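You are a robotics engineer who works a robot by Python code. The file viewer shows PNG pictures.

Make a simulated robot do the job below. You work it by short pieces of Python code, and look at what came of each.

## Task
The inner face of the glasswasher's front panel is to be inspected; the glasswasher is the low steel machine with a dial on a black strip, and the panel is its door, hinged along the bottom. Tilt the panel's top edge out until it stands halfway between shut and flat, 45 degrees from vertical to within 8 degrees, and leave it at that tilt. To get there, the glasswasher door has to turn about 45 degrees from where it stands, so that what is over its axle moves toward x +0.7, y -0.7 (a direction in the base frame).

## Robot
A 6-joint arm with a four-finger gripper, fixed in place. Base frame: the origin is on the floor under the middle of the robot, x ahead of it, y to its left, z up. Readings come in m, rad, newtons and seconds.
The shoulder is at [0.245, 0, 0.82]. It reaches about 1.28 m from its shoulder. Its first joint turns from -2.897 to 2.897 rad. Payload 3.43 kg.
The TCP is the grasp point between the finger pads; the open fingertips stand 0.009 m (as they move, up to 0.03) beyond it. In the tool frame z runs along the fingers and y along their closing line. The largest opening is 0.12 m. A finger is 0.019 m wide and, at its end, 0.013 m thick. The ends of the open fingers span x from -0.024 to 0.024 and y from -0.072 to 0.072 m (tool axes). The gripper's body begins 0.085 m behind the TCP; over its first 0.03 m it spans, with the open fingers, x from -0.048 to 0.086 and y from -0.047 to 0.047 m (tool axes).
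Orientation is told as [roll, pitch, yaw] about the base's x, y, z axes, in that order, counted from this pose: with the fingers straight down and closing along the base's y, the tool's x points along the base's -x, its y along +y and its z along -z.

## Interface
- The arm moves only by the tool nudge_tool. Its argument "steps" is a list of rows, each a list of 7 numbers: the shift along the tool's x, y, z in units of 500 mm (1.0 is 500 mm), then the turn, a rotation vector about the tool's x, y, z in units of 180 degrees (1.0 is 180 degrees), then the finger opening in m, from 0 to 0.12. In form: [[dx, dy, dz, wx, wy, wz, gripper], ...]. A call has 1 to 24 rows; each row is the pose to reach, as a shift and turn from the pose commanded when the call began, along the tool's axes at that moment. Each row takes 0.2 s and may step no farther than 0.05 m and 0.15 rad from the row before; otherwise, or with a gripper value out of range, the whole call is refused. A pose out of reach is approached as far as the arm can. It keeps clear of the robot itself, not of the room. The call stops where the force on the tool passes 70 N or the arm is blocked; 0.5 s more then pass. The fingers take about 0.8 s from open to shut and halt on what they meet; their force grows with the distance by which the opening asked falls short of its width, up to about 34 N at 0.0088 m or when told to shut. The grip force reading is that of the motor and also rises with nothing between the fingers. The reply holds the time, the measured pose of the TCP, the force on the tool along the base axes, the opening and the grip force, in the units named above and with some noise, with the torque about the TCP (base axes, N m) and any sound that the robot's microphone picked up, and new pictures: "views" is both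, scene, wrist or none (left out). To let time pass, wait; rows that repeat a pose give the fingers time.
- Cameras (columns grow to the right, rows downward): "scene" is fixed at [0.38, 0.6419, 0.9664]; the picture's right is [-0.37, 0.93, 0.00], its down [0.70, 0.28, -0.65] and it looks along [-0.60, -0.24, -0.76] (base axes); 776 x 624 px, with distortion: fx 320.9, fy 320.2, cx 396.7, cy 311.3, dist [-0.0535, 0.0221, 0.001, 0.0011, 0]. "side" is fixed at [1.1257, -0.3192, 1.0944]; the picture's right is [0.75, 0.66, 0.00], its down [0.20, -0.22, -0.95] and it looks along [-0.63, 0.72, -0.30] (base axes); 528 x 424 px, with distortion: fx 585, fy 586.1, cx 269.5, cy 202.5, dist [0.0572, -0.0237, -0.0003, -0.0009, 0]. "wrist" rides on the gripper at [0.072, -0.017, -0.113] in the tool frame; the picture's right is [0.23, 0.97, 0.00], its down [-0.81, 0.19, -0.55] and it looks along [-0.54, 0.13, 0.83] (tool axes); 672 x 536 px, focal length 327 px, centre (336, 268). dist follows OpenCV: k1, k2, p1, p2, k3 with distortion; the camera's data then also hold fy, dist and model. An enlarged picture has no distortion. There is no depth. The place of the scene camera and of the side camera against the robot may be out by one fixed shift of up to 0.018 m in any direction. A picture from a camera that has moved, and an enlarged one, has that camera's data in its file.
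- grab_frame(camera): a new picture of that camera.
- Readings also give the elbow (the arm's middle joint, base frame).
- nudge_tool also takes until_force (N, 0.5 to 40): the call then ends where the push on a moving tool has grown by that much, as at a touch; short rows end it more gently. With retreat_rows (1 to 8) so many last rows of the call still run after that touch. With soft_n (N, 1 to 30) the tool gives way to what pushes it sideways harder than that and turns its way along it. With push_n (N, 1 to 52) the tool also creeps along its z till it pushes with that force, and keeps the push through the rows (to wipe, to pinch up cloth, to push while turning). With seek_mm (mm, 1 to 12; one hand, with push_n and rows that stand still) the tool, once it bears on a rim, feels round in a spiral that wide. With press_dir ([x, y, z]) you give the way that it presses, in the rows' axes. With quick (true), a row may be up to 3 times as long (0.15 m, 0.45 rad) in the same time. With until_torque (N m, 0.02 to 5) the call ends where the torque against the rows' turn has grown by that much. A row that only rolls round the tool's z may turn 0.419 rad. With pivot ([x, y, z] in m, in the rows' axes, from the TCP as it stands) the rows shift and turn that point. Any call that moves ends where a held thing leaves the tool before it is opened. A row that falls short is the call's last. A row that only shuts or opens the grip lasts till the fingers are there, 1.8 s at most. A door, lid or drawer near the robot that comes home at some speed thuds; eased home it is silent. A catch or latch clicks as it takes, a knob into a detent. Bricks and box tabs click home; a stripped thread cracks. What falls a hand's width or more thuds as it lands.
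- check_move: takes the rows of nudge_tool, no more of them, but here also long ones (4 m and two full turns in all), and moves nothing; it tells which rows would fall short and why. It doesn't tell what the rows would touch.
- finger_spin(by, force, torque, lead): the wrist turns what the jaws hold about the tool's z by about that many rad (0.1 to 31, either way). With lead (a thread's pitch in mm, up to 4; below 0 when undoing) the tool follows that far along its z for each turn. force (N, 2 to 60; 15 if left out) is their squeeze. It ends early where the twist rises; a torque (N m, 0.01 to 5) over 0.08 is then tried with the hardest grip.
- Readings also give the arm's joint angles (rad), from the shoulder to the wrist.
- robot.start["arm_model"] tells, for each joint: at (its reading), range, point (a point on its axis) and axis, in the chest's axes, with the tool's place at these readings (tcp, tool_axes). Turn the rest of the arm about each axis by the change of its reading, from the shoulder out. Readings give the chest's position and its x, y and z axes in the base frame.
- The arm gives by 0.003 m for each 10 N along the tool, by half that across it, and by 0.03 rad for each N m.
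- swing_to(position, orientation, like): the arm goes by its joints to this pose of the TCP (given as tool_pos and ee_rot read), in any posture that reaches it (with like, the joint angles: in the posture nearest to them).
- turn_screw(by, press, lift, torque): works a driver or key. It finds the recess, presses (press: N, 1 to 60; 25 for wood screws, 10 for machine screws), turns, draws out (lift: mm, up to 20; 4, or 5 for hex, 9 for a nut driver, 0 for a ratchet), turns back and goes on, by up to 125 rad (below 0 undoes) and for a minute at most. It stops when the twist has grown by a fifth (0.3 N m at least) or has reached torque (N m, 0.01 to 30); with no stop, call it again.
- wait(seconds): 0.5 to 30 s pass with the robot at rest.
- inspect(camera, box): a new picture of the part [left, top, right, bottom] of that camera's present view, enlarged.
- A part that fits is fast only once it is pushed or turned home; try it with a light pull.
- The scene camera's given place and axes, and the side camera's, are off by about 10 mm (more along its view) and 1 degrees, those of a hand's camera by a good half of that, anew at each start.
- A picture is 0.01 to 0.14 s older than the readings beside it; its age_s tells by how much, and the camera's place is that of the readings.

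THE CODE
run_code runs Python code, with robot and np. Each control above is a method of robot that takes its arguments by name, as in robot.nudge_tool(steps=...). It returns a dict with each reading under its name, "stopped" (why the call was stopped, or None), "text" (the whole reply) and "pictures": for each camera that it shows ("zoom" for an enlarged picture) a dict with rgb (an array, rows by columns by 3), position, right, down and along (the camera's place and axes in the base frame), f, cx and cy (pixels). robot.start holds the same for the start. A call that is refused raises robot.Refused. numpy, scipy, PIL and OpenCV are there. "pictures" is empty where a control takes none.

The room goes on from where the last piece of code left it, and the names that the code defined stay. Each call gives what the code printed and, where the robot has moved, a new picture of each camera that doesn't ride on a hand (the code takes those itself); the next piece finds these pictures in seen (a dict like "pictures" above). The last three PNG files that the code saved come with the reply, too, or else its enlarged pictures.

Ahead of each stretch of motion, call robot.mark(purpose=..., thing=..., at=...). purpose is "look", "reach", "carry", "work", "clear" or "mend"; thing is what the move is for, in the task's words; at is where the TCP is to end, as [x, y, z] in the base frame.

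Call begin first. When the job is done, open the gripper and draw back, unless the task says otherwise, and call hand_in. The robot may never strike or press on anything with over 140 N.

Request:
begin()

```text
The code runs in /workdir/runs/start0.
time_s: 0.0
tool_pos: [0.2917, 0.4938, 0.7374]
ee_rot: [0.002, -0.001, 0.001]
force: [-0.4, 0.1, 0.8]
moment: [-0.01, -0.03, 0.0]
finger_gap: 0.1199
finger_force: 0.0
joint angles: [-1.503, 0.194, 0.0, 2.396, -0.012, 1.567, 1.503]
elbow: [0.2524, 0.0993, 1.3107]
chest position: [0.2569, -0.0003, 0.8165]
chest axes: [[0.9999, 0.0002, -0.0132], [-0.0002, 1.0, -0.0001], [0.0132, 0.0001, 0.9999]]
at 0 s; pictures: scene, side
```

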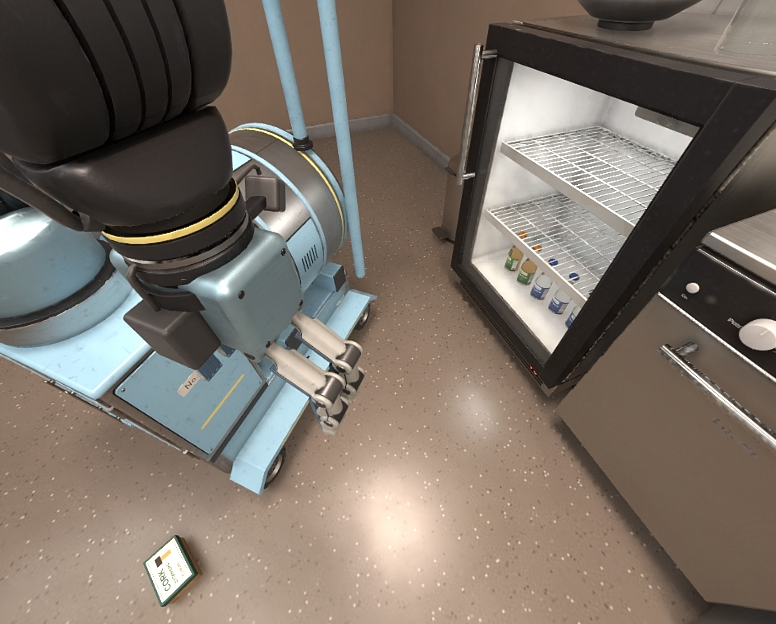

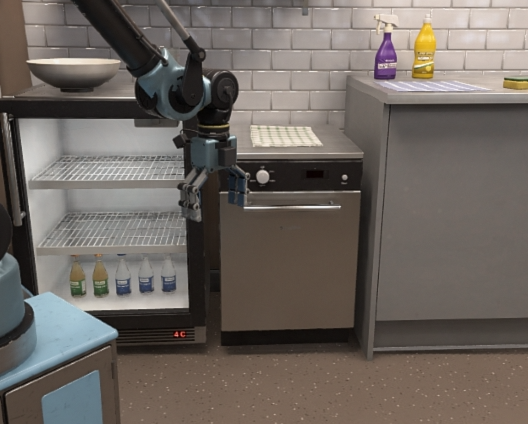

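```python
from PIL import Image
import json
s=robot.start
print({k:v for k,v in s.items() if k not in('pictures',)})
for k,p in s['pictures'].items():
    print(k,{a:b for a,b in p.items() if a!='rgb'})
r=robot.grab_frame(camera='wrist')
print(r['text'])
w=r['pictures']['wrist']; print({a:b for a,b in w.items() if a!='rgb'})
Image.fromarray(w['rgb']).save('w0.png')
z1=robot.inspect(camera='side',box=[200,130,390,360])['pictures']['zoom']
print({a:b for a,b in z1.items() if a!='rgb'},z1['rgb'].shape)
Image.fromarray(z1['rgb']).save('z1.png')
z2=robot.inspect(camera='scene',box=[530,200,776,624])['pictures']['zoom']
print({a:b for a,b in z2.items() if a!='rgb'},z2['rgb'].shape)
Image.fromarray(z2['rgb']).save('z2.png')
```

```text
{'stopped': None, 'text': 'time_s: 0.0\ntool_pos: [0.2917, 0.4938, 0.7374]\nee_rot: [0.002, -0.001, 0.001]\nforce: [-0.4, 0.1, 0.8]\nmoment: [-0.01, -0.03, 0.0]\nfinger_gap: 0.1199\nfinger_force: 0.0\njoint angles: [-1.503, 0.194, 0.0, 2.396, -0.012, 1.567, 1.503]\nelbow: [0.2524, 0.0993, 1.3107]\nchest position: [0.2569, -0.0003, 0.8165]\nchest axes: [[0.9999, 0.0002, -0.0132], [-0.0002, 1.0, -0.0001], [0.0132, 0.0001, 0.9999]]', 'time_s': 0.0, 'tool_pos': [0.2917, 0.4938, 0.7374], 'ee_rot': [0.002, -0.001, 0.001], 'force': [-0.4, 0.1, 0.8], 'moment': [-0.01, -0.03, 0.0], 'finger_gap': 0.1199, 'finger_force': 0.0, 'joint angles': [-1.503, 0.194, 0.0, 2.396, -0.012, 1.567, 1.503], 'elbow': [0.2524, 0.0993, 1.3107], 'chest position': [0.2569, -0.0003, 0.8165], 'chest axes': [[0.9999, 0.0002, -0.0132], [-0.0002, 1.0, -0.0001], [0.0132, 0.0001, 0.9999]], 'arm_model': {'at': [-1.5029, 0.19391, 0.0, 2.39599, -0.01257, 1.56783, 1.50308], 'range': [[-2.86234, 2.86234], [-0.90757, 1.46608], [0.0, 0.0], [0.48869, 2.9147], [-2.86234, 2.86234], [-2.00713,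 2.00713], [-3.00197, 3.00197]], 'point': [[-0.0087, 0.0, -0.1566], [-0.0109, 0.0, 0.0034], [-0.0108, 0.0287, 0.1501], [-0.0108, 0.0957, 0.4923], [0.0138, 0.3947, 0.168], [0.0206, 0.4945, 0.1681], [0.0222, 0.4946, 0.1031]], 'axis': [[0.0132, 0.0001, -0.9999], [0.0, 0.0, 0.0], [0.0, 0.0, 0.0], [0.0, 0.0, 0.0], [0.0678, 0.9977, 0.0009], [-0.9974, 0.0678, -0.0258], [0.026, 0.0022, -0.9997]], 'slides': [False, False, False, False, False, False, False], 'tcp': [0.0269, 0.495, -0.0748], 'tool_axes': [[-0.9997, 0.0001, -0.026], [0.0001, 1.0, 0.0022], [0.026, 0.0022, -0.9997]]}}
scene {'position': array([0.38  , 0.6419, 0.9664]), 'right': array([-0.3749,  0.9271,  0.    ]), 'down': array([ 0.7029,  0.2842, -0.652 ]), 'along': array([-0.6045, -0.2444, -0.7582]), 'f': 320.9, 'cx': 396.7, 'cy': 311.3, 'fy': 320.2, 'dist': array([-0.0535,  0.0221,  0.001 ,  0.0011,  0.    ]), 'model': 'radial', 'age_s': 0.051}
wrist {'position': array([0.2213, 0.4767, 0.8517]), 'right': array([-0.2312,  0.9729,  0.003 ]), 'down': array([0.8115, 0.1912, 0.5521]), 'along': array([ 0.5366,  0.1301, -0.8338]), 'f': 326.7, 'cx': 336.0, 'cy': 268.0, 'age_s': 0.043}
side {'position': array([ 1.1257, -0.3192,  1.0944]), 'right': array([0.7526, 0.6585, 0.    ]), 'down': array([ 0.1953, -0.2232, -0.955 ]), 'along': array([-0.6289,  0.7187, -0.2966]), 'f': 585.0, 'cx': 269.5, 'cy': 202.5, 'fy': 586.1, 'dist': array([ 0.0572, -0.0237, -0.0003, -0.0009,  0.    ]), 'model': 'radial', 'age_s': 0.08}
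taken
{'position': array([0.2213, 0.4767, 0.8517]), 'right': array([-0.2312,  0.9729,  0.003 ]), 'down': array([0.8115, 0.1912, 0.5521]), 'along': array([ 0.5366,  0.1301, -0.8338]), 'f': 326.7, 'cx': 336.0, 'cy': 268.0, 'age_s': 0.043}
{'position': array([ 1.1257, -0.3192,  1.0944]), 'right': array([0.7526, 0.6585, 0.    ]), 'down': array([ 0.1953, -0.2232, -0.955 ]), 'along': array([-0.6289,  0.7187, -0.2966]), 'f': 1086.1, 'cx': 216.7, 'cy': 134.2, 'age_s': 0.08} (425, 528, 3)
{'position': array([0.38  , 0.6419, 0.9664]), 'right': array([-0.3749,  0.9271,  0.    ]), 'down': array([ 0.7029,  0.2842, -0.652 ]), 'along': array([-0.6045, -0.2444, -0.7582]), 'f': 460.8, 'cx': 183.5, 'cy': 165.3, 'age_s': 0.051} (628, 776, 3)
at 0 s; pictures: w0.png, z1.png, z2.png
```

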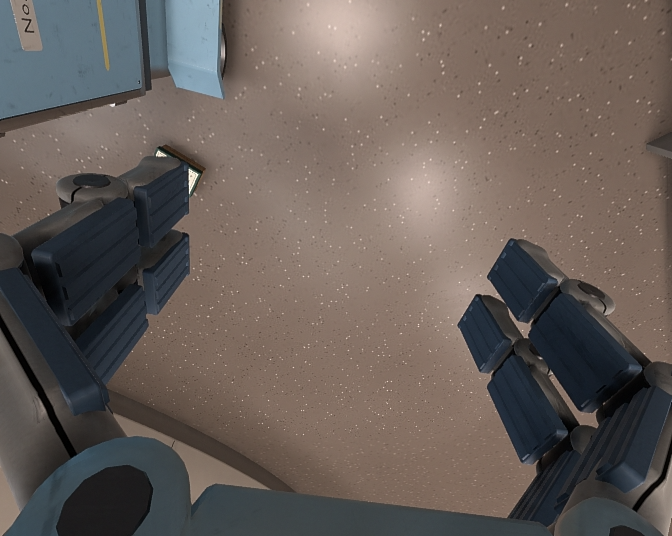

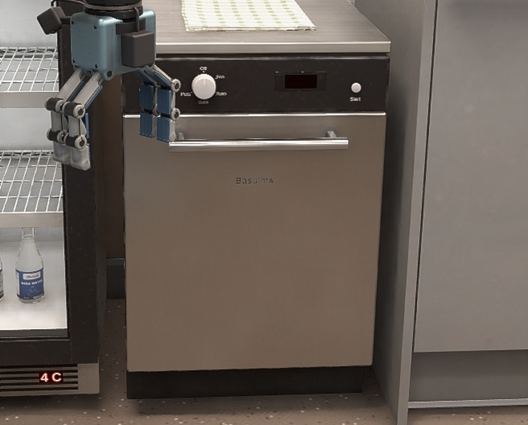

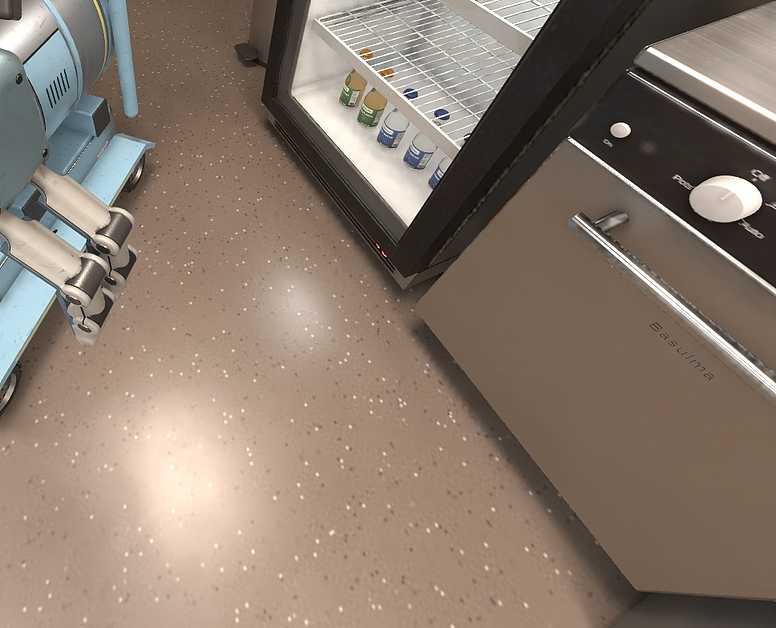

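```python
def zoom(cam,box,name):
    z=robot.inspect(camera=cam,box=box)['pictures']['zoom']
    im=Image.fromarray(z['rgb'])
    im.save(name)
    print(name,{a:b for a,b in z.items() if a in('f','cx','cy')},z['rgb'].shape)
    return z
za=zoom('side',[210,150,300,222],'za.png')
zb=zoom('side',[290,150,380,222],'zb.png')
zc=zoom('scene',[630,270,776,388],'zc.png')
```

```text
za.png {'f': 3431.9, 'cx': 348.8, 'cy': 308.8} (425, 528, 3)
zb.png {'f': 3438.4, 'cx': -120.4, 'cy': 309.1} (425, 528, 3)
zc.png {'f': 1642.1, 'cx': -1218.9, 'cy': 222.5} (628, 776, 3)
at 0 s; pictures: za.png, zb.png, zc.png
```

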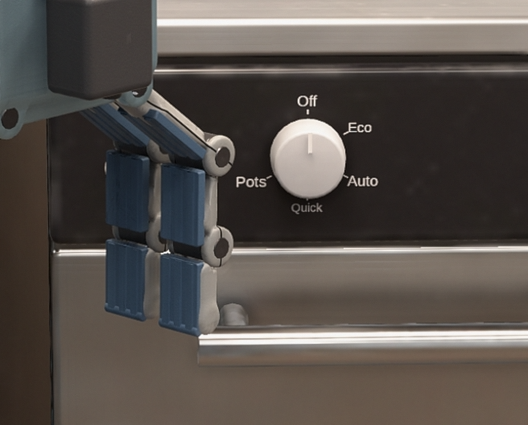

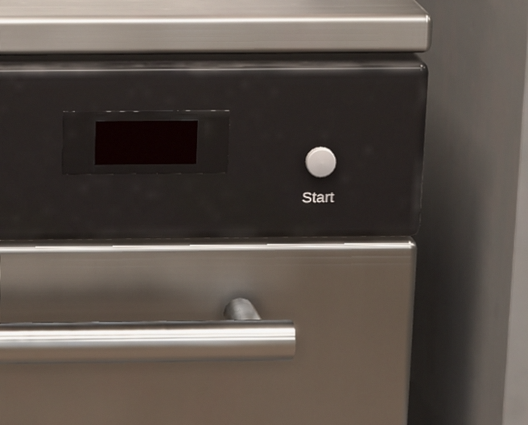

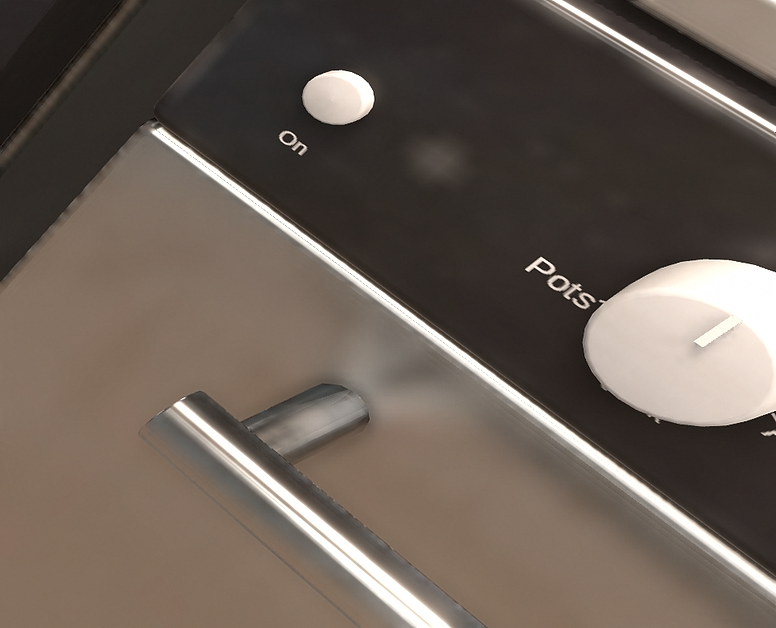

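```python
import cv2
def ray(p,u,v):
    if 'dist' in p:
        K=np.array([[p['f'],0,p['cx']],[0,p['fy'],p['cy']],[0,0,1]])
        x,y=cv2.undistortPoints(np.array([[[u,v]]],float),K,np.array(p['dist']))[0,0]
    else:
        x,y=(u-p['cx'])/p['f'],(v-p['cy'])/p['f']
    d=np.array(p['right'])*x+np.array(p['down'])*y+np.array(p['along'])
    return np.array(p['position']),d/np.linalg.norm(d)
def tri(*rays):
    A=np.zeros((3,3));b=np.zeros(3)
    for o,d in rays:
        M=np.eye(3)-np.outer(d,d);A+=M;b+=M@o
    X=np.linalg.solve(A,b)
    return X,[round(float(np.linalg.norm(np.cross(X-o,d))),4) for o,d in rays]
def proj(p,X):
    d=np.array(X)-p['position']
    x,y,z=d@p['right'],d@p['down'],d@p['along']
    x/=z;y/=z
    if 'dist' in p:
        k1,k2,p1,p2,k3=p['dist'];r2=x*x+y*y
        f=1+k1*r2+k2*r2*r2
        x,y=x*f+2*p1*x*y+p2*(r2+2*x*x),y*f+p1*(r2+2*y*y)+2*p2*x*y
    return np.array([p['cx']+p['f']*x,p['cy']+p.get('fy',p['f'])*y])
def onplane(r,P,n):
    o,d=r;return o+d*((np.array(P)-o)@n)/(d@n)
np.set_printoptions(precision=4,suppress=True)
print('door TL',tri(ray(za,53,249),ray(zc,150,124)))
print('handle L end',tri(ray(za,198,349),ray(zc,171,413)))
print('post base',tri(ray(za,233,317),ray(zc,345,405)))
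print('dial',tri(ray(za,310,164),ray(zc,680,358)))
print('door BL',tri(ray(z1,127,371),ray(z2,415,308)))
print('door BR',tri(ray(z1,373,364),ray(z2,637,590)))
zd=zoom('side',[205,300,275,356],'zd.png')
ze=zoom('side',[320,300,390,356],'ze.png')
zf=zoom('scene',[520,360,640,457],'zf.png')
```

```text
door TL (array([-0.1656,  0.9248,  0.5678]), [0.0096, 0.0096])
handle L end (array([-0.071 ,  0.9397,  0.5293]), [0.0093, 0.0093])
post base (array([-0.0936,  0.9909,  0.5307]), [0.0091, 0.0091])
dial (array([-0.0427,  0.9978,  0.6249]), [0.0091, 0.0091])
door BL (array([-0.1629,  0.9211,  0.0801]), [0.0129, 0.0129])
door BR (array([0.1636, 1.2353, 0.0887]), [0.009, 0.009])
zd.png {'f': 4420.7, 'cx': 486.0, 'cy': -731.4} (425, 528, 3)
ze.png {'f': 4426.0, 'cx': -380.9, 'cy': -731.9} (425, 528, 3)
zf.png {'f': 1985.9, 'cx': -768.7, 'cy': -301.0} (628, 776, 3)
at 0 s; pictures: zd.png, ze.png, zf.png
```

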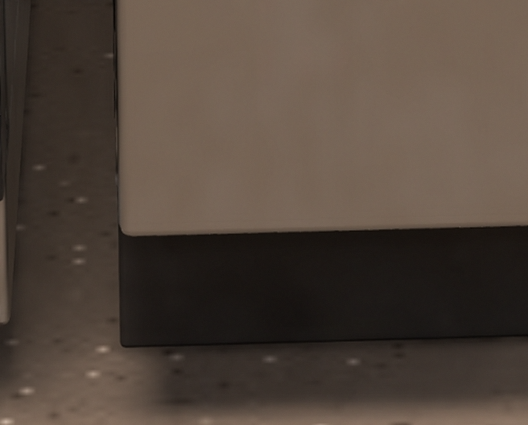

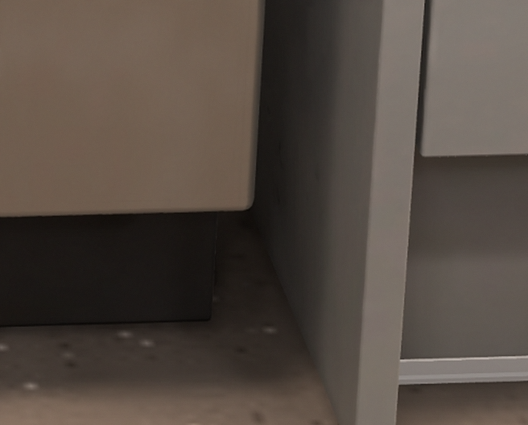

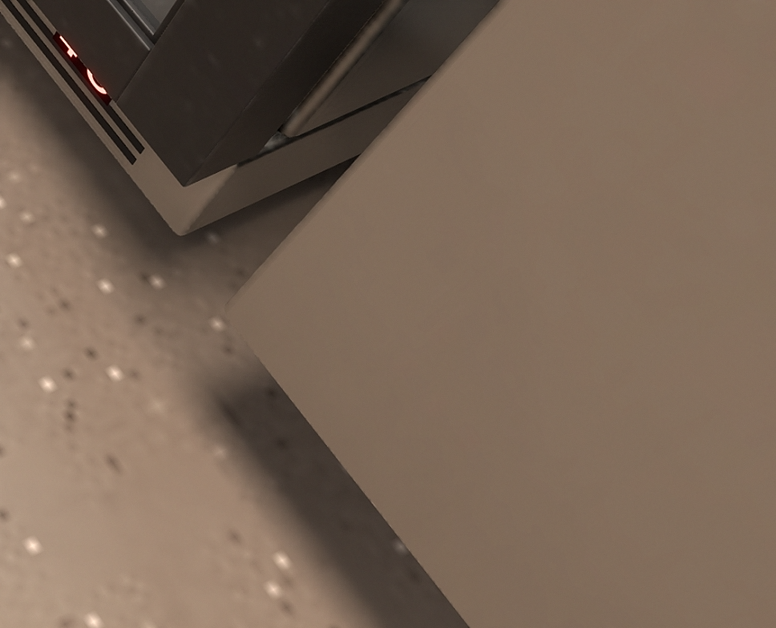

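```python
from scipy.spatial.transform import Rotation as Rot, Slerp
R0=np.diag([-1.,1,-1])
def Rof(e): return Rot.from_euler('xyz',e).as_matrix()@R0
def eof(R): return Rot.from_matrix(R@R0.T).as_euler('xyz')
b=np.array([0.3278,0.3123,0]);b/=np.linalg.norm(b)
n=np.array([b[1],-b[0],0]);up=np.array([0,0,1.])
HL=np.array([-0.071,0.9397,0.5293])
hl=onplane(ray(za,198,349),HL,n);hr=onplane(ray(zb,295,339),HL,n)
print(hl,hr,np.linalg.norm(hr-hl))
H=HL+b*np.linalg.norm(hr-hl)/2;print('H',H,'b',b,'n',n)
def toolR(tilt):
    z=-n*np.cos(tilt)-up*np.sin(tilt);x=-b;return np.column_stack([x,np.cross(z,x),z])
cmdP=np.array(s['tool_pos']);cmdR=Rof(s['ee_rot'])
def rows_of(poses):
    out=[]
    for P,R,g in poses:
        out.append(list(cmdR.T@(P-cmdP)/0.5)+list(Rot.from_matrix(cmdR.T@R).as_rotvec()/np.pi)+[float(g)])
    return [[float(v) for v in r] for r in out]
def ease(N,a=0.25):
    t=(np.arange(N)+0.5)/N
    v=np.minimum(1,np.minimum(t,1-t)/a);return np.cumsum(v)/v.sum()
def line(P,R,g0,g1,N):
    sl=Slerp([0,1],Rot.from_matrix([cmdR,R]))
    return [(cmdP+(P-cmdP)*t,sl(min(t,1)).as_matrix(),g0+(g1-g0)*t) for t in ease(N)]
tilt=np.radians(10)
Rg=toolR(tilt);Ppre=H-Rg[:,2]*0.12
print(Ppre,eof(Rg))
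path=line(Ppre,Rg,0.12,0.07,16)
rw=np.array(rows_of(path))
print(np.linalg.norm(np.diff(rw[:,:3],axis=0),axis=1).max()*.5,np.linalg.norm(np.diff(rw[:,3:6],axis=0),axis=1).max()*np.pi)
print(robot.check_move(steps=rows_of(path))['text'])
```

```text
[-0.0772  0.9338  0.5332] [0.1415 1.1422 0.5348] 0.3021158007513699
H [0.0384 1.0439 0.5293] b [0.724  0.6898 0.    ] n [ 0.6898 -0.724   0.    ]
[0.1199 0.9583 0.5501] [1.3963 0.     0.7612]
0.044125788374078656 0.12977814817174307
every row is in reach
at 0 s; pictures: scene, side
```

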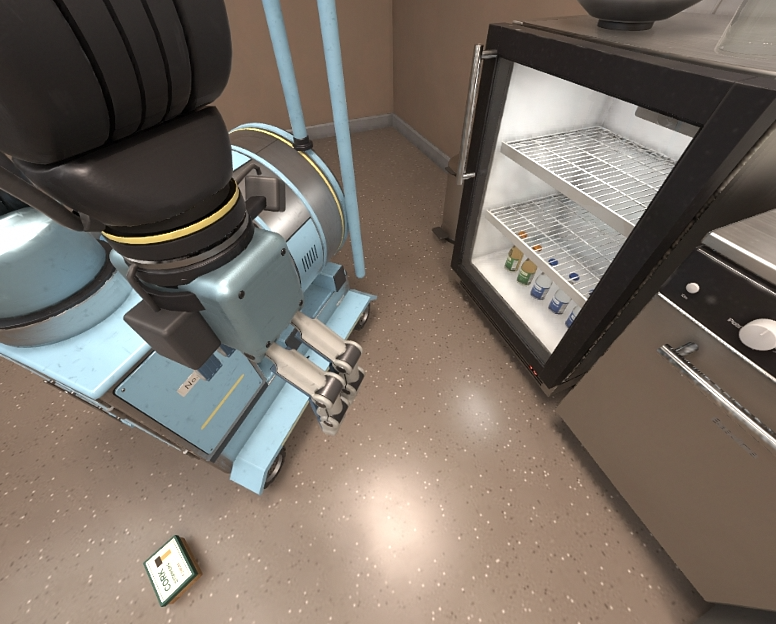

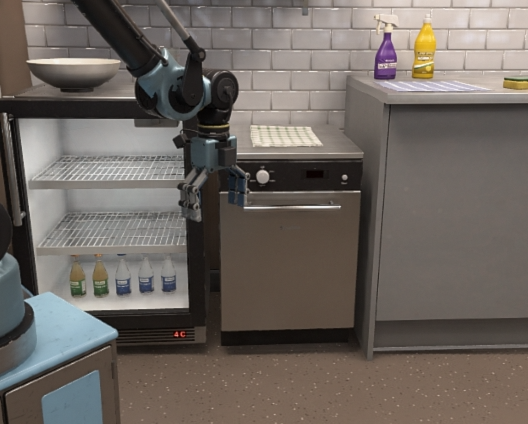

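```python
def go(path,**kw):
    global cmdP,cmdR
    r=robot.nudge_tool(steps=rows_of(path),**kw)
    print(r['text'],'\nstopped:',r['stopped'])
    if r['stopped'] is None and not any(k in kw for k in('soft_n','push_n')):
        cmdP,cmdR=path[-1][0].copy(),path[-1][1].copy()
    else:
        cmdP,cmdR=np.array(r['tool_pos']),Rof(r['ee_rot'])
    return r
robot.mark(purpose='reach',thing="handle of the glasswasher's front panel",at=[float(v) for v in H])
r1=go(path,views='wrist')
w1=r1['pictures']['wrist']
w1=robot.grab_frame(camera='wrist')['pictures']['wrist']
Image.fromarray(w1['rgb']).save('w1.png')
print({a:b_ for a,b_ in w1.items() if a!='rgb'})
```

```text
time_s: 3.7
tool_pos: [0.1192, 0.9588, 0.5507]
ee_rot: [1.396, -0.003, 0.76]
force: [-0.7, 0.1, 0.3]
moment: [-0.01, -0.01, -0.01]
finger_gap: 0.0708
finger_force: 0.0
joint angles: [-1.531, 1.239, 0.0, 2.632, 1.318, 0.815, 0.164]
elbow: [0.2633, 0.4715, 0.9846]
joints allow a turn about the tool's z of: [2.793, -3.142]
chest position: [0.2567, -0.0002, 0.8165]
chest axes: [[0.9999, 0.0002, -0.0132], [-0.0002, 1.0, -0.0001], [0.0132, 0.0001, 0.9999]] 
stopped: None
{'position': array([0.1474, 0.8248, 0.5547]), 'right': array([-0.2845, -0.038 ,  0.9579]), 'down': array([0.9395, 0.1879, 0.2865]), 'along': array([-0.1909,  0.9814, -0.0178]), 'f': 326.7, 'cx': 336.0, 'cy': 268.0, 'age_s': 0.039}
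at 4 s; pictures: scene, side, w1.png
```

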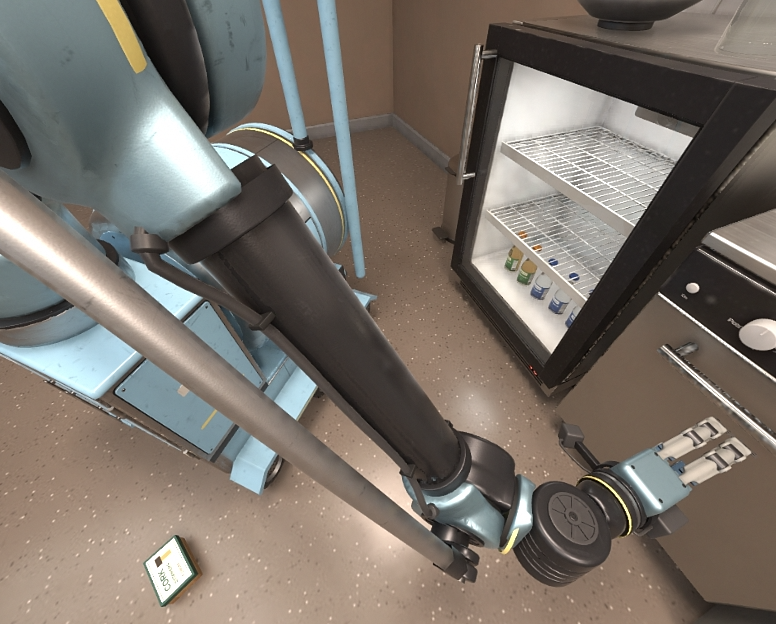

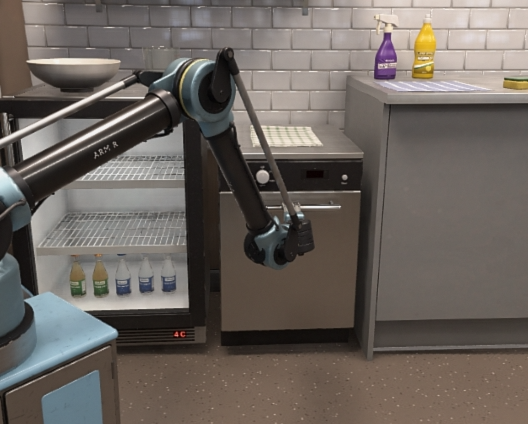

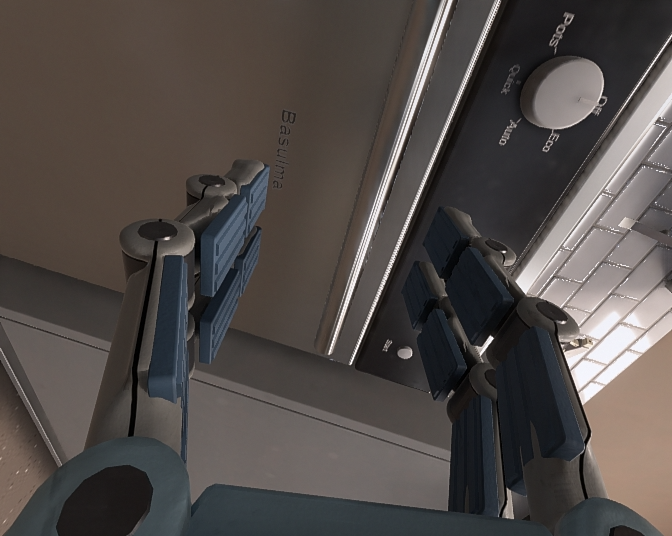

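```python
wa=zoom('wrist',[380,0,640,208],'wa.png')
wb=zoom('wrist',[280,270,440,398],'wb.png')
sc=zoom('scene',[620,360,776,486],'sc.png')
```

```text
wa.png {'f': 841.9, 'cx': -112.4, 'cy': 690.6} (536, 672, 3)
wb.png {'f': 1368.1, 'cx': 235.5, 'cy': -8.4} (536, 672, 3)
sc.png {'f': 1539.1, 'cx': -1092.5, 'cy': -236.3} (628, 776, 3)
at 4 s; pictures: wa.png, wb.png, sc.png
```

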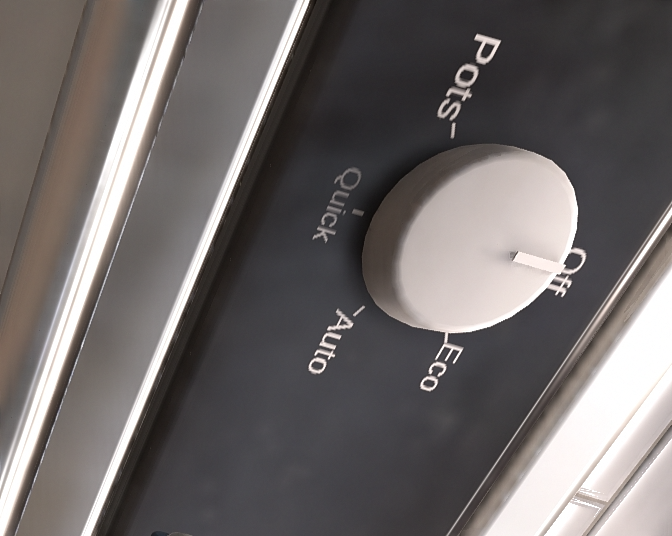

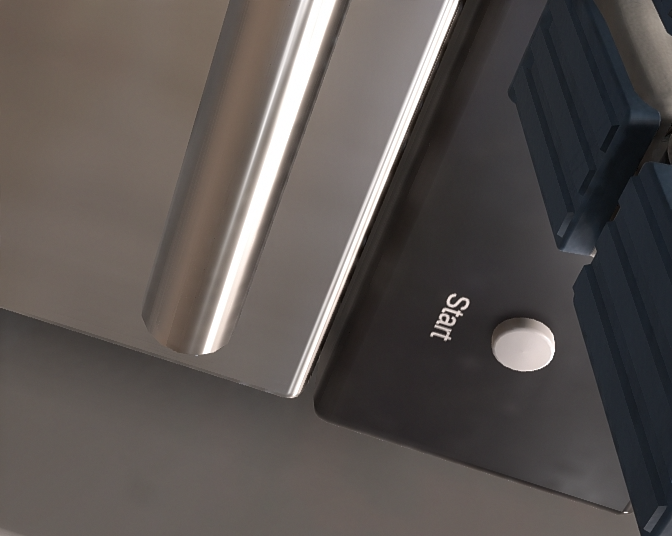

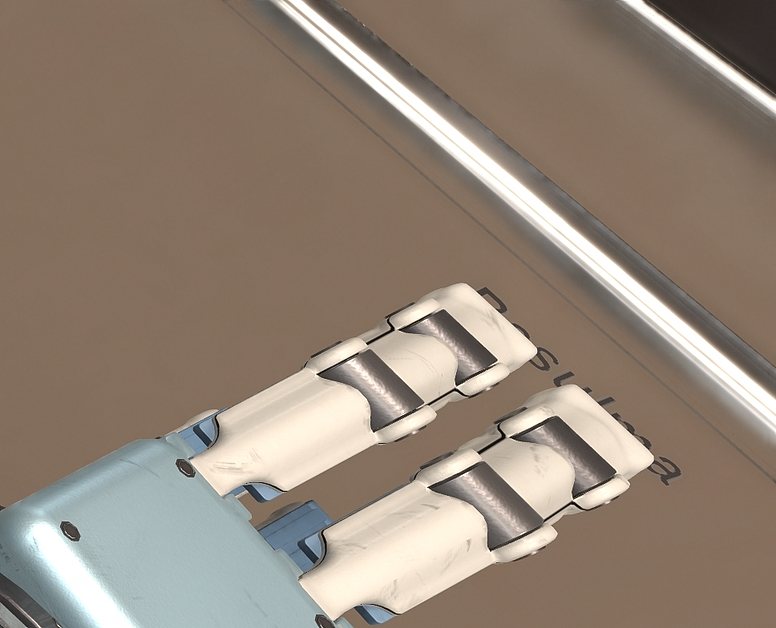

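```python
from scipy.optimize import least_squares
P1=np.array(r1['tool_pos']);R1=Rof(r1['ee_rot']);Ps=np.array(s['tool_pos']);Rs=Rof(s['ee_rot'])
obs=[('side',za,'TL',53,249),('side',za,'HL',198,349),('side',za,'PL',233,317),('side',za,'ptr',310,153),('side',za,'Pots',251,182),('side',za,'Quick',306,208),('side',za,'Auto',363,181),('side',za,'Eco',360,128),
('side',zb,'TR',414,241),('side',zb,'HR',295,339),('side',zb,'Start',318,197),('side',zb,'btn',320,163),('side',zb,'PR',240,312),('side',zd,'BL',121,236),('side',ze,'BR',254,209),
('scene',zc,'TL',150,124),('scene',zc,'HL',171,413),('scene',zc,'PL',345,405),('scene',zc,'ptr',698,343),('scene',zc,'Pots',561,283),('scene',zf,'BL',225,312),('scene',z2,'BR',637,590),
('wrist',wa,'ptr',516,258),('wrist',wa,'Pots',468,78),('wrist',wa,'Quick',337,205),('wrist',wa,'Auto',331,343),('wrist',wa,'Eco',441,368),
('wrist',wb,'TR',294,398),('wrist',wb,'HR',188,331),('wrist',wb,'Start',450,318),('wrist',wb,'btn',523,350)]
edges=[('wrist',wa,203,0),('wrist',wa,18,536),('wrist',wa,84,0),('wrist',wa,0,300),('wrist',wb,350,0),('wrist',wb,234,335),('wrist',wb,229,0),('wrist',wb,143,315),
('scene',sc,335,0),('scene',sc,776,371),('scene',sc,222,0),('scene',sc,776,485),('scene',zc,203,393),('scene',zc,487,628),('scene',zc,139,433),('scene',zc,362,628)]
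known=[('scene',sc,P1+R1@np.array([0,0.044,0.025]),562,367,0.004),('side',za,Ps+Rs@np.array([0,0.06,0.009]),151,323,0.003)]
init=dict(ox=0,oy=1.079,psi=0.761,W=0.452,zt=0.568,zb=0.085,L=0.30,so=0.045,zh=0.53,rr=0.009,pl=0.13,ds=0.0,
 ptr_u=-.09,ptr_d=.025,ptr_z=.63,btn_u=.17,btn_d=.005,btn_z=.62,Pots_u=-.12,Pots_z=.61,Quick_u=-.09,Quick_z=.59,Auto_u=-.05,Auto_z=.61,Eco_u=-.05,Eco_z=.64,Start_u=.17,Start_z=.6)
keys=list(init);cams=['side','scene','wrist']
def unpack(x):
    q=dict(zip(keys,x));c={k:x[len(keys)+6*i:len(keys)+6*i+6] for i,k in enumerate(cams)};return q,c
def frame(q):
    bb=np.array([np.cos(q['psi']),np.sin(q['psi']),0]);return np.array([q['ox'],q['oy'],0]),bb,np.array([bb[1],-bb[0],0])
def pt(q,k):
    O,bb,nn=frame(q);sg=-1 if k[-1]=='L' else 1
    if k in('TL','TR'):v=(sg*q['W']/2,0,q['zt'])
    elif k in('BL','BR'):v=(sg*q['W']/2,0,q['zb'])
    elif k in('HL','HR'):v=(sg*q['L']/2,q['so'],q['zh'])
    elif k in('PL','PR'):v=(sg*q['pl'],0,q['zh'])
    else:v=(q[k+'_u'],q.get(k+'_d',q['ds']),q[k+'_z'])
    return O+bb*v[0]+nn*v[1]+up*v[2]
def cray(c,p,u,v):
    o,d=ray(p,u,v);return o+c[:3],Rot.from_rotvec(c[3:]).apply(d)
def res(x):
    q,c=unpack(x);O,bb,nn=frame(q);out=[]
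    for cam,p,k,u,v in obs:
        o,d=cray(c[cam],p,u,v);out+=list(np.cross(pt(q,k)-o,d)/(0.003 if k[0]=='B' else 0.0012))
    for cam,p,u,v in edges:
        o,d=cray(c[cam],p,u,v);m=np.cross(d,bb);m/=np.linalg.norm(m)
        out.append((abs((pt(q,'HL')-o)@m)-q['rr'])/0.0007)
    for cam,p,X,u,v,sg in known:
        o,d=cray(c[cam],p,u,v);out+=list(np.cross(X-o,d)/sg)
    for k in cams:
        f=0.5 if k=='wrist' else 1
        out+=list(c[k][:3]/(0.008*f))+list(c[k][3:]/(0.011*f))
    out.append(q['ds']/0.004)
    return np.array(out)
x0=np.r_[list(init.values()),np.zeros(18)]
e_=edges;edges=[];sol=least_squares(res,x0);edges=e_;x1=sol.x.copy();x1[keys.index('rr')]=0.009;sol=least_squares(res,x1)
q,c=unpack(sol.x);sd=np.sqrt(np.diag(np.linalg.inv(sol.jac.T@sol.jac)))
print('cost',sol.cost)
for k,v,e in list(zip(keys,sol.x,sd))[:18]:print(k,round(v,4),round(e,4))
print(c)
Hn=(pt(q,'HL')+pt(q,'HR'))/2;print('bar',Hn,'in tool',R1.T@(Hn-P1))
```

```text
cost 13.193007264718798
ox 0.0224 0.0036
oy 1.0753 0.004
psi 0.7919 0.0075
W 0.4465 0.0028
zt 0.5971 0.0031
zb 0.1175 0.0055
L 0.2979 0.0022
so 0.0527 0.0014
zh 0.5592 0.003
rr 0.0106 0.0002
pl 0.1289 0.001
ds 0.007 0.0017
ptr_u -0.0898 0.0011
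ptr_d 0.0301 0.0024
ptr_z 0.657 0.0029
btn_u 0.1669 0.0017
btn_d 0.0107 0.0025
btn_z 0.6442 0.0031
{'side': array([ 0.0009,  0.0103,  0.0011,  0.0124, -0.0021, -0.0052]), 'scene': array([ 0.0055, -0.0021,  0.0201,  0.0013, -0.0018,  0.0025]), 'wrist': array([ 0.0005,  0.0034, -0.0015,  0.001 , -0.0016, -0.0029])}
bar [0.0599 1.0382 0.5592] in tool [-0.0117  0.0255  0.0955]
at 4 s; pictures: none, as the robot has not moved
```

```python
O,b,n=frame(q)
H=Hn.copy();H[2]=0.558
Rg=toolR(tilt);Pg=H-Rg[:,2]*0.005
robot.mark(purpose='reach',thing="handle of the glasswasher's front panel",at=[float(v) for v in Pg])
r2=go(line(Pg,Rg,0.07,0.06,7),views='none')
w2=robot.grab_frame(camera='wrist')['pictures']['wrist']
Image.fromarray(w2['rgb']).save('w2.png')
sc2=zoom('scene',[620,330,776,456],'sc2.png')
```

```text
time_s: 5.5
tool_pos: [0.0636, 1.0368, 0.5576]
ee_rot: [1.396, 0.003, 0.795]
force: [-0.7, 0.3, 0.9]
moment: [0.01, 0.03, 0.02]
finger_gap: 0.0616
finger_force: 0.0
joint angles: [-1.592, 1.323, 0.0, 2.438, 1.309, 0.787, 0.18]
elbow: [0.2344, 0.4861, 0.9409]
joints allow a turn about the tool's z of: [2.793, -3.142]
chest position: [0.2567, -0.0002, 0.8165]
chest axes: [[0.9999, 0.0002, -0.0132], [-0.0002, 1.0, -0.0001], [0.0132, 0.0001, 0.9999]] 
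stopped: None
sc2.png {'f': 1536.7, 'cx': -1090.4, 'cy': -87.6} (628, 776, 3)
at 5 s; pictures: scene, side, w2.png, sc2.png
```

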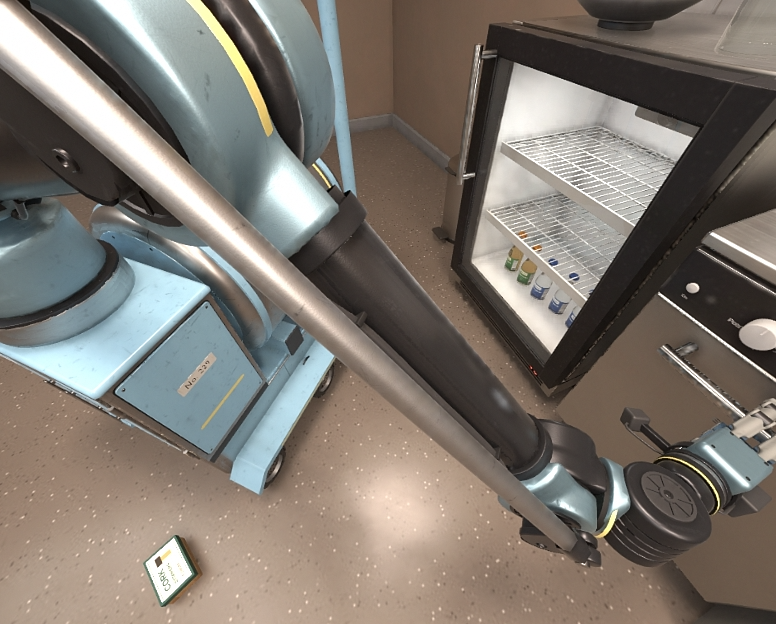

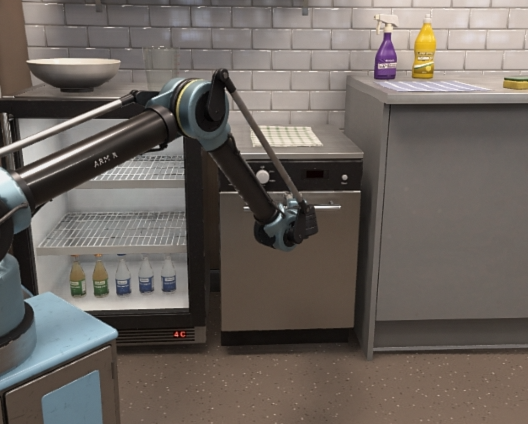

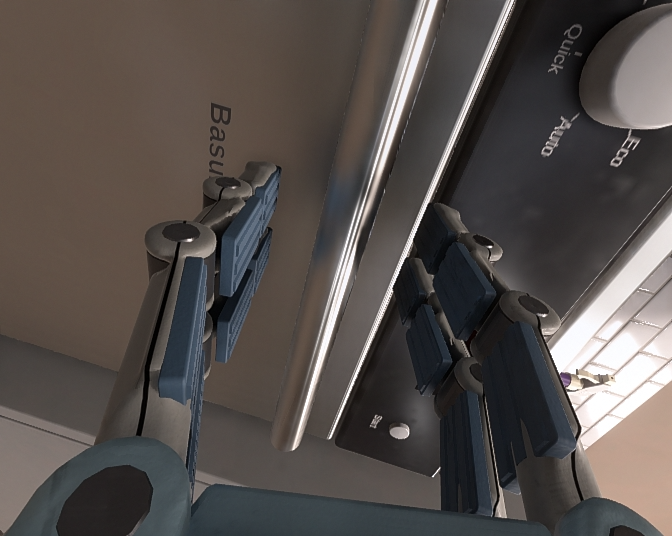

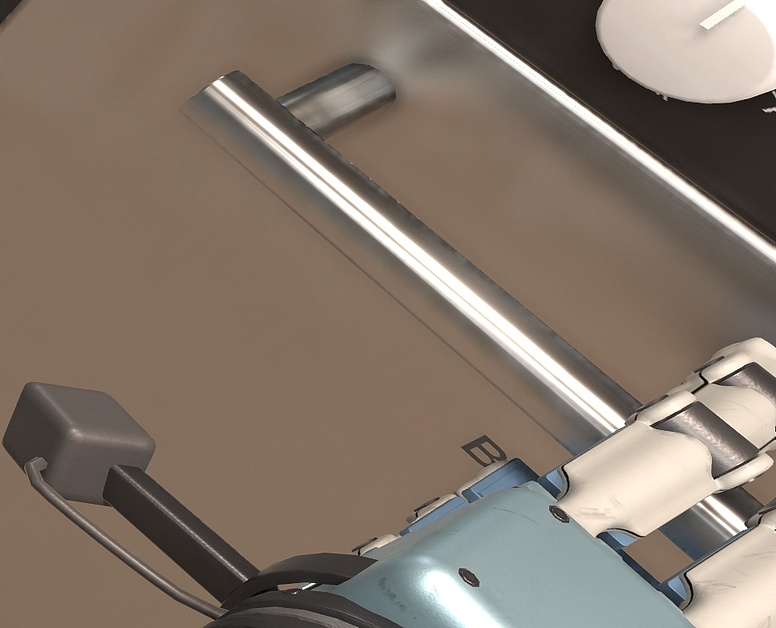

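```python
P2=np.array(r2['tool_pos']);R2=Rof(r2['ee_rot'])
obs+=[('wrist',w2,'Quick',565,49),('wrist',w2,'Auto',555,138),('wrist',w2,'Eco',625,152),('wrist',w2,'Start',376,422),('wrist',w2,'btn',398,432),('wrist',w2,'TR',329,438),('wrist',w2,'HR',286,444)]
edges+=[('wrist',w2,448,0),('wrist',w2,374,0),('wrist',w2,301,446),('wrist',w2,271,440)]
sol=least_squares(res,sol.x);q,c=unpack(sol.x);sd=np.sqrt(np.diag(np.linalg.inv(sol.jac.T@sol.jac)))
print('cost',sol.cost)
for k,v,e in list(zip(keys,sol.x,sd))[:12]:print(k,round(v,4),round(e,4))
print(c)
Hn=(pt(q,'HL')+pt(q,'HR'))/2;print('bar',Hn,'in tool',R2.T@(Hn-P2))
O,b2,n2=frame(q)
hinge=O+up*(q['zb']+0.01)-n2*0.012
def arc(P,R,hinge,axis,angs,g):
    return [(hinge+Rot.from_rotvec(axis*a).apply(P-hinge),Rot.from_rotvec(axis*a).as_matrix()@R,g) for a in angs]
pa=arc(cmdP,cmdR,hinge,b2,np.radians(45)*ease(20),0.0)
print(pa[-1][0],eof(pa[-1][1]))
print(robot.check_move(steps=rows_of(pa))['text'])
wc=zoom('wrist',[190,130,510,385],'wc.png')
```

```text
cost 21.01996455934952
ox 0.0196 0.0033
oy 1.0786 0.0037
psi 0.793 0.0067
W 0.4488 0.0026
zt 0.5947 0.0029
zb 0.1133 0.0052
L 0.2994 0.002
so 0.0545 0.0013
zh 0.5577 0.0029
rr 0.0105 0.0002
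pl 0.1295 0.001
ds 0.0072 0.0015
{'side': array([ 0.0034,  0.0077,  0.0025,  0.0121, -0.0026, -0.005 ]), 'scene': array([ 0.006 , -0.0022,  0.0194,  0.0027, -0.0005,  0.0026]), 'wrist': array([ 0.    ,  0.0044, -0.0012, -0.005 , -0.007 , -0.0007])}
bar [0.0584 1.0404 0.5577] in tool [0.0011 0.0012 0.0061]
[0.2674 0.8338 0.379 ] [2.1817 0.0008 0.7922]
would fall short: row 10, 11, 12, 13, 14, 15, 16, 17, 18, 19, 20 (row 10: joint 2 at its end (1 is at the shoulder); short by 0.022 m and 0.052 rad; no clear posture reaches the last pose from here)
wc.png {'f': 686.1, 'cx': 306.6, 'cy': 290.1} (536, 672, 3)
at 5 s; pictures: scene, side, wc.png
```

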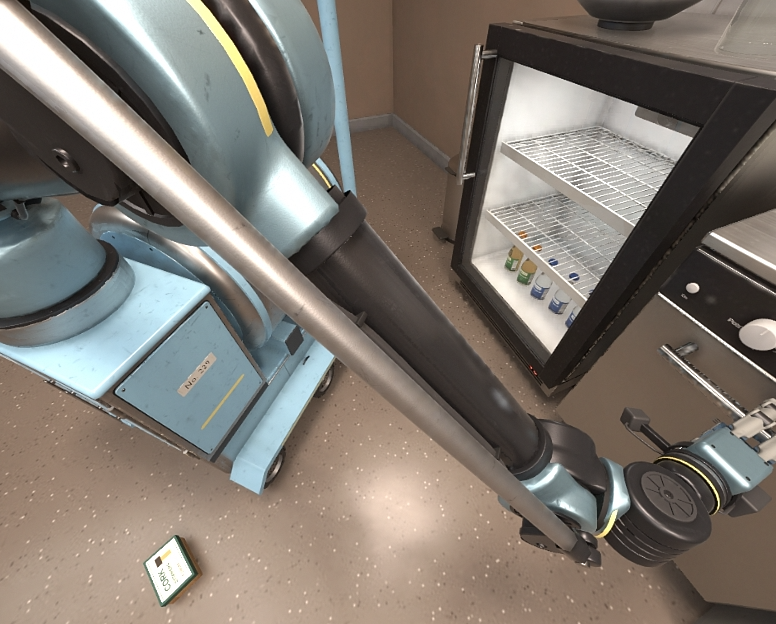

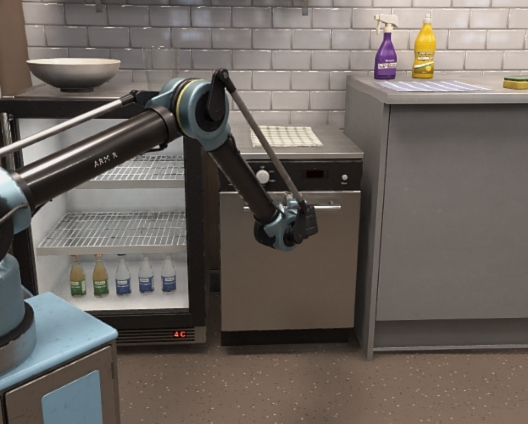

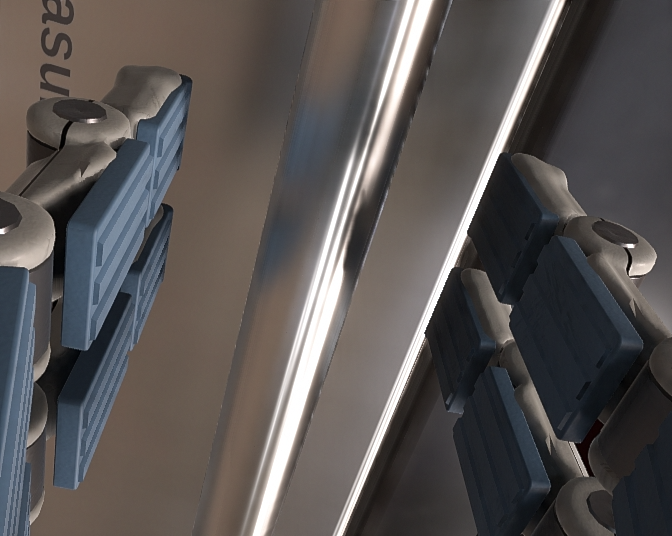

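```python
am=s['arm_model'];C=np.array(s['chest position']);CA=np.array(s['chest axes'])
def ik(P,R):
    Pw=CA@(P-C);Rw=CA@R
    wc_=Pw-Rw[:,2]*0.243-np.array([-0.0109,0,0.0034])
    az=np.arctan2(wc_[1],wc_[0]);rad=np.hypot(*wc_[:2])-0.1;dz=wc_[2];D=np.hypot(rad,dz)
    a0=np.arctan2(rad,dz);L1,L2=0.4982,0.4418
    q1=a0-np.arccos((L1**2+D*D-L2**2)/(2*L1*D));q3=a0+np.arccos((L2**2+D*D-L1**2)/(2*L2*D))
    r_=np.array([np.cos(az),np.sin(az),0]);l_=np.cross(up,r_);z=Rw[:,2]
    return np.array([-az,q1,q3,np.arctan2(z@l_,-z[2]),np.arccos(z@r_),q3-q1])
print(ik(P2,R2))
for i,(P,R,g) in enumerate(pa):print(i+1,P,ik(P,R))
for i in (8,9,10,14,19):
    print(i+1,robot.check_move(steps=rows_of([pa[i]]))['text'])
```

```text
[-1.5805  1.3337  2.4392  1.3129  0.8007  1.1055]
1 [0.065  1.0332 0.5585] [-1.5795  1.3281  2.4503  1.3198  0.7973  1.1222]
2 [0.0699 1.0284 0.5572] [-1.5733  1.3293  2.466   1.3429  0.8008  1.1367]
3 [0.0779 1.0204 0.5549] [-1.5629  1.3325  2.4917  1.381   0.8074  1.1592]
4 [0.0892 1.0094 0.5512] [-1.5485  1.3394  2.5264  1.4334  0.8179  1.1869]
5 [0.1034 0.9953 0.5455] [-1.5299  1.3526  2.5689  1.4992  0.8335  1.2163]
6 [0.119  0.9799 0.5381] [-1.5093  1.3723  2.6133  1.57    0.8532  1.241 ]
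7 [0.1344 0.9649 0.5296] [-1.489   1.3972  2.6546  1.6382  0.8751  1.2574]
8 [0.1493 0.9501 0.5199] [-1.4692  1.4268  2.6925  1.704   0.8986  1.2656]
9 [0.1639 0.9357 0.5092] [-1.4499  1.4609  2.7266  1.7674  0.9235  1.2657]
10 [0.1781 0.9218 0.4974] [-1.4314  1.4991  2.7567  1.8287  0.9491  1.2576]
11 [0.1918 0.9082 0.4846] [-1.4137  1.5411  2.7823  1.888   0.9753  1.2412]
12 [0.2051 0.8952 0.4708] [-1.397   1.5866  2.8031  1.9457  1.0016  1.2164]
13 [0.2178 0.8827 0.456 ] [-1.3815  1.6355  2.8187  2.0019  1.0279  1.1831]
14 [0.2299 0.8708 0.4404] [-1.3673  1.6877  2.8286  2.057   1.0538  1.1409]
15 [0.2414 0.8594 0.4238] [-1.3546  1.7432  2.8325  2.1111  1.0791  1.0894]
16 [0.2512 0.8497 0.4083] [-1.3444  1.7961  2.8304  2.1591  1.1014  1.0343]
17 [0.2585 0.8426 0.3957] [-1.3374  1.8393  2.8246  2.1961  1.1183  0.9853]
18 [0.2635 0.8377 0.3865] [-1.3329  1.8716  2.8181  2.2223  1.1302  0.9466]
19 [0.2664 0.8348 0.3809] [-1.3304  1.8915  2.8132  2.2381  1.1372  0.9217]
20 [0.2674 0.8338 0.379 ] [-1.3296  1.8982  2.8114  2.2433  1.1395  0.9132]
9 every row is in reach
10 would fall short: row 1 (row 1: joint 2 at its end (1 is at the shoulder); short by 0.027 m and 0.07 rad; no clear posture reaches the last pose from here; it does with the tool turned by [-0.192, -0.192, 0.0] rad about the base axes)
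11 would fall short: row 1 (row 1: joint 2 at its end (1 is at the shoulder); short by 0.055 m and 0.122 rad; no clear posture reaches the last pose from here; it does with the tool turned by [-0.192, -0.192, 0.0] rad about the base axes)
15 would fall short: row 1 (row 1: joint 2 at its end (1 is at the shoulder); short by 0.165 m and 0.384 rad; no clear posture reaches the last pose from here)
20 would fall short: row 1 (row 1: joint 2 at its end (1 is at the shoulder); short by 0.23 m and 0.541 rad; no clear posture reaches the last pose from here)
at 5 s; pictures: scene, side
```

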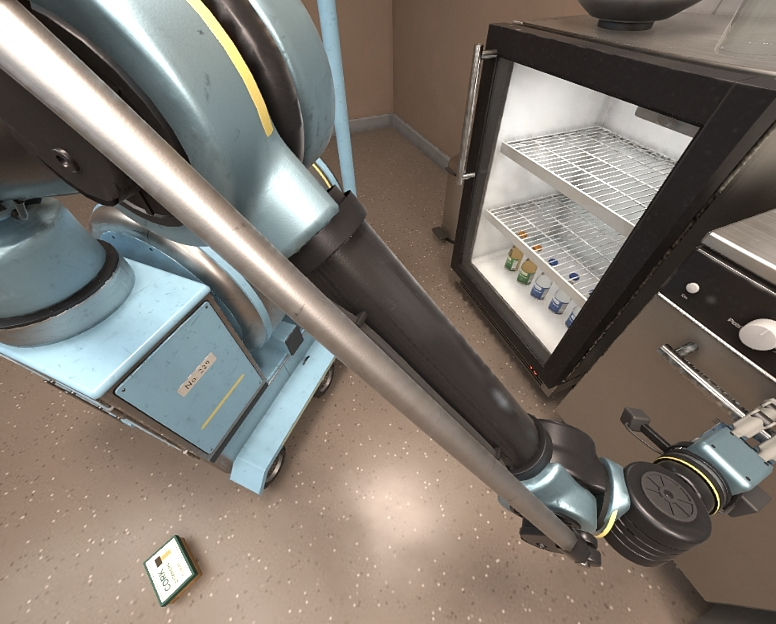

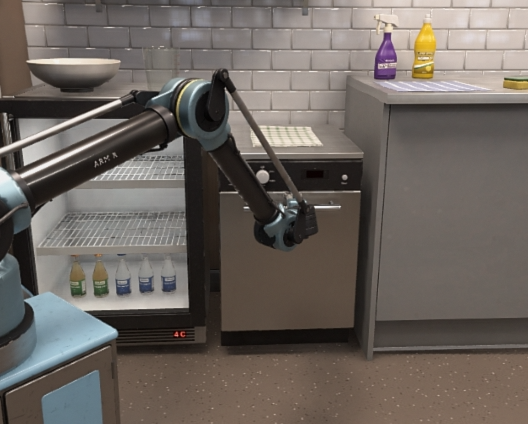

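```python
O,b,n=frame(q);H=Hn.copy()
hinge=O+up*(q['zb']+0.005)-n*0.018
def barat(a): return hinge+Rot.from_rotvec(b*a).apply(H-hinge)
def pose(a,t,g,off=0.005):
    R=toolR(t);return (barat(a)-R[:,2]*off,R,g)
for A in (45,49):
  for T in (20,24,28,32):
    P,R,_=pose(np.radians(A),np.radians(T),0);print(A,T,P,ik(P,R))
pa=[pose(np.radians(47)*t,np.radians(10+17*t),0.0) for t in ease(20)]
print(robot.check_move(steps=rows_of(pa))['text'])
for nm,u,v,y in [('tipL',192,78,-1),('distbaseL',160,122,-1),('midtopL',150,143,-1),('midbaseL',88,205,-1),('tipR',502,153,1),('distbaseR',547,222,1),('midtopR',557,238,1),('midbaseR',622,345,1)]:
    print(nm,R2.T@(onplane(ray(wc,u,v),P2+R2[:,1]*y*0.0308,R2[:,1])-P2))
```

```text
45 20 [0.268  0.834  0.3795] [-1.2967  1.4224  2.896   1.1659  1.0984  1.4735]
45 24 [0.2679 0.834  0.3798] [-1.3051  1.3928  2.8831  1.0874  1.1049  1.4903]
45 28 [0.2678 0.8342 0.3801] [-1.3147  1.3647  2.8682  1.0093  1.1132  1.5035]
45 32 [0.2677 0.8343 0.3804] [-1.3255  1.3383  2.8513  0.9317  1.1236  1.513 ]
49 20 [0.2803 0.8219 0.3536] [-1.2745  1.4692  2.9214  1.1703  1.1189  1.4522]
49 24 [0.2802 0.822  0.3539] [-1.283   1.4391  2.9105  1.0924  1.1244  1.4714]
49 28 [0.2801 0.8221 0.3543] [-1.2929  1.4104  2.8974  1.0149  1.1317  1.487 ]
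49 32 [0.28   0.8222 0.3546] [-1.304   1.3834  2.8823  0.9377  1.1409  1.4989]
every row is in reach
tipL [ 0.0189 -0.0308  0.054 ]
distbaseL [ 0.0254 -0.0308  0.0058]
midtopL [ 0.0251 -0.0308 -0.0035]
midbaseL [ 0.0346 -0.0308 -0.0454]
tipR [0.0351 0.0308 0.0031]
distbaseR [ 0.0356  0.0308 -0.0243]
midtopR [ 0.0356  0.0308 -0.0292]
midbaseR [ 0.0354  0.0308 -0.0536]
at 5 s; pictures: scene, side
```

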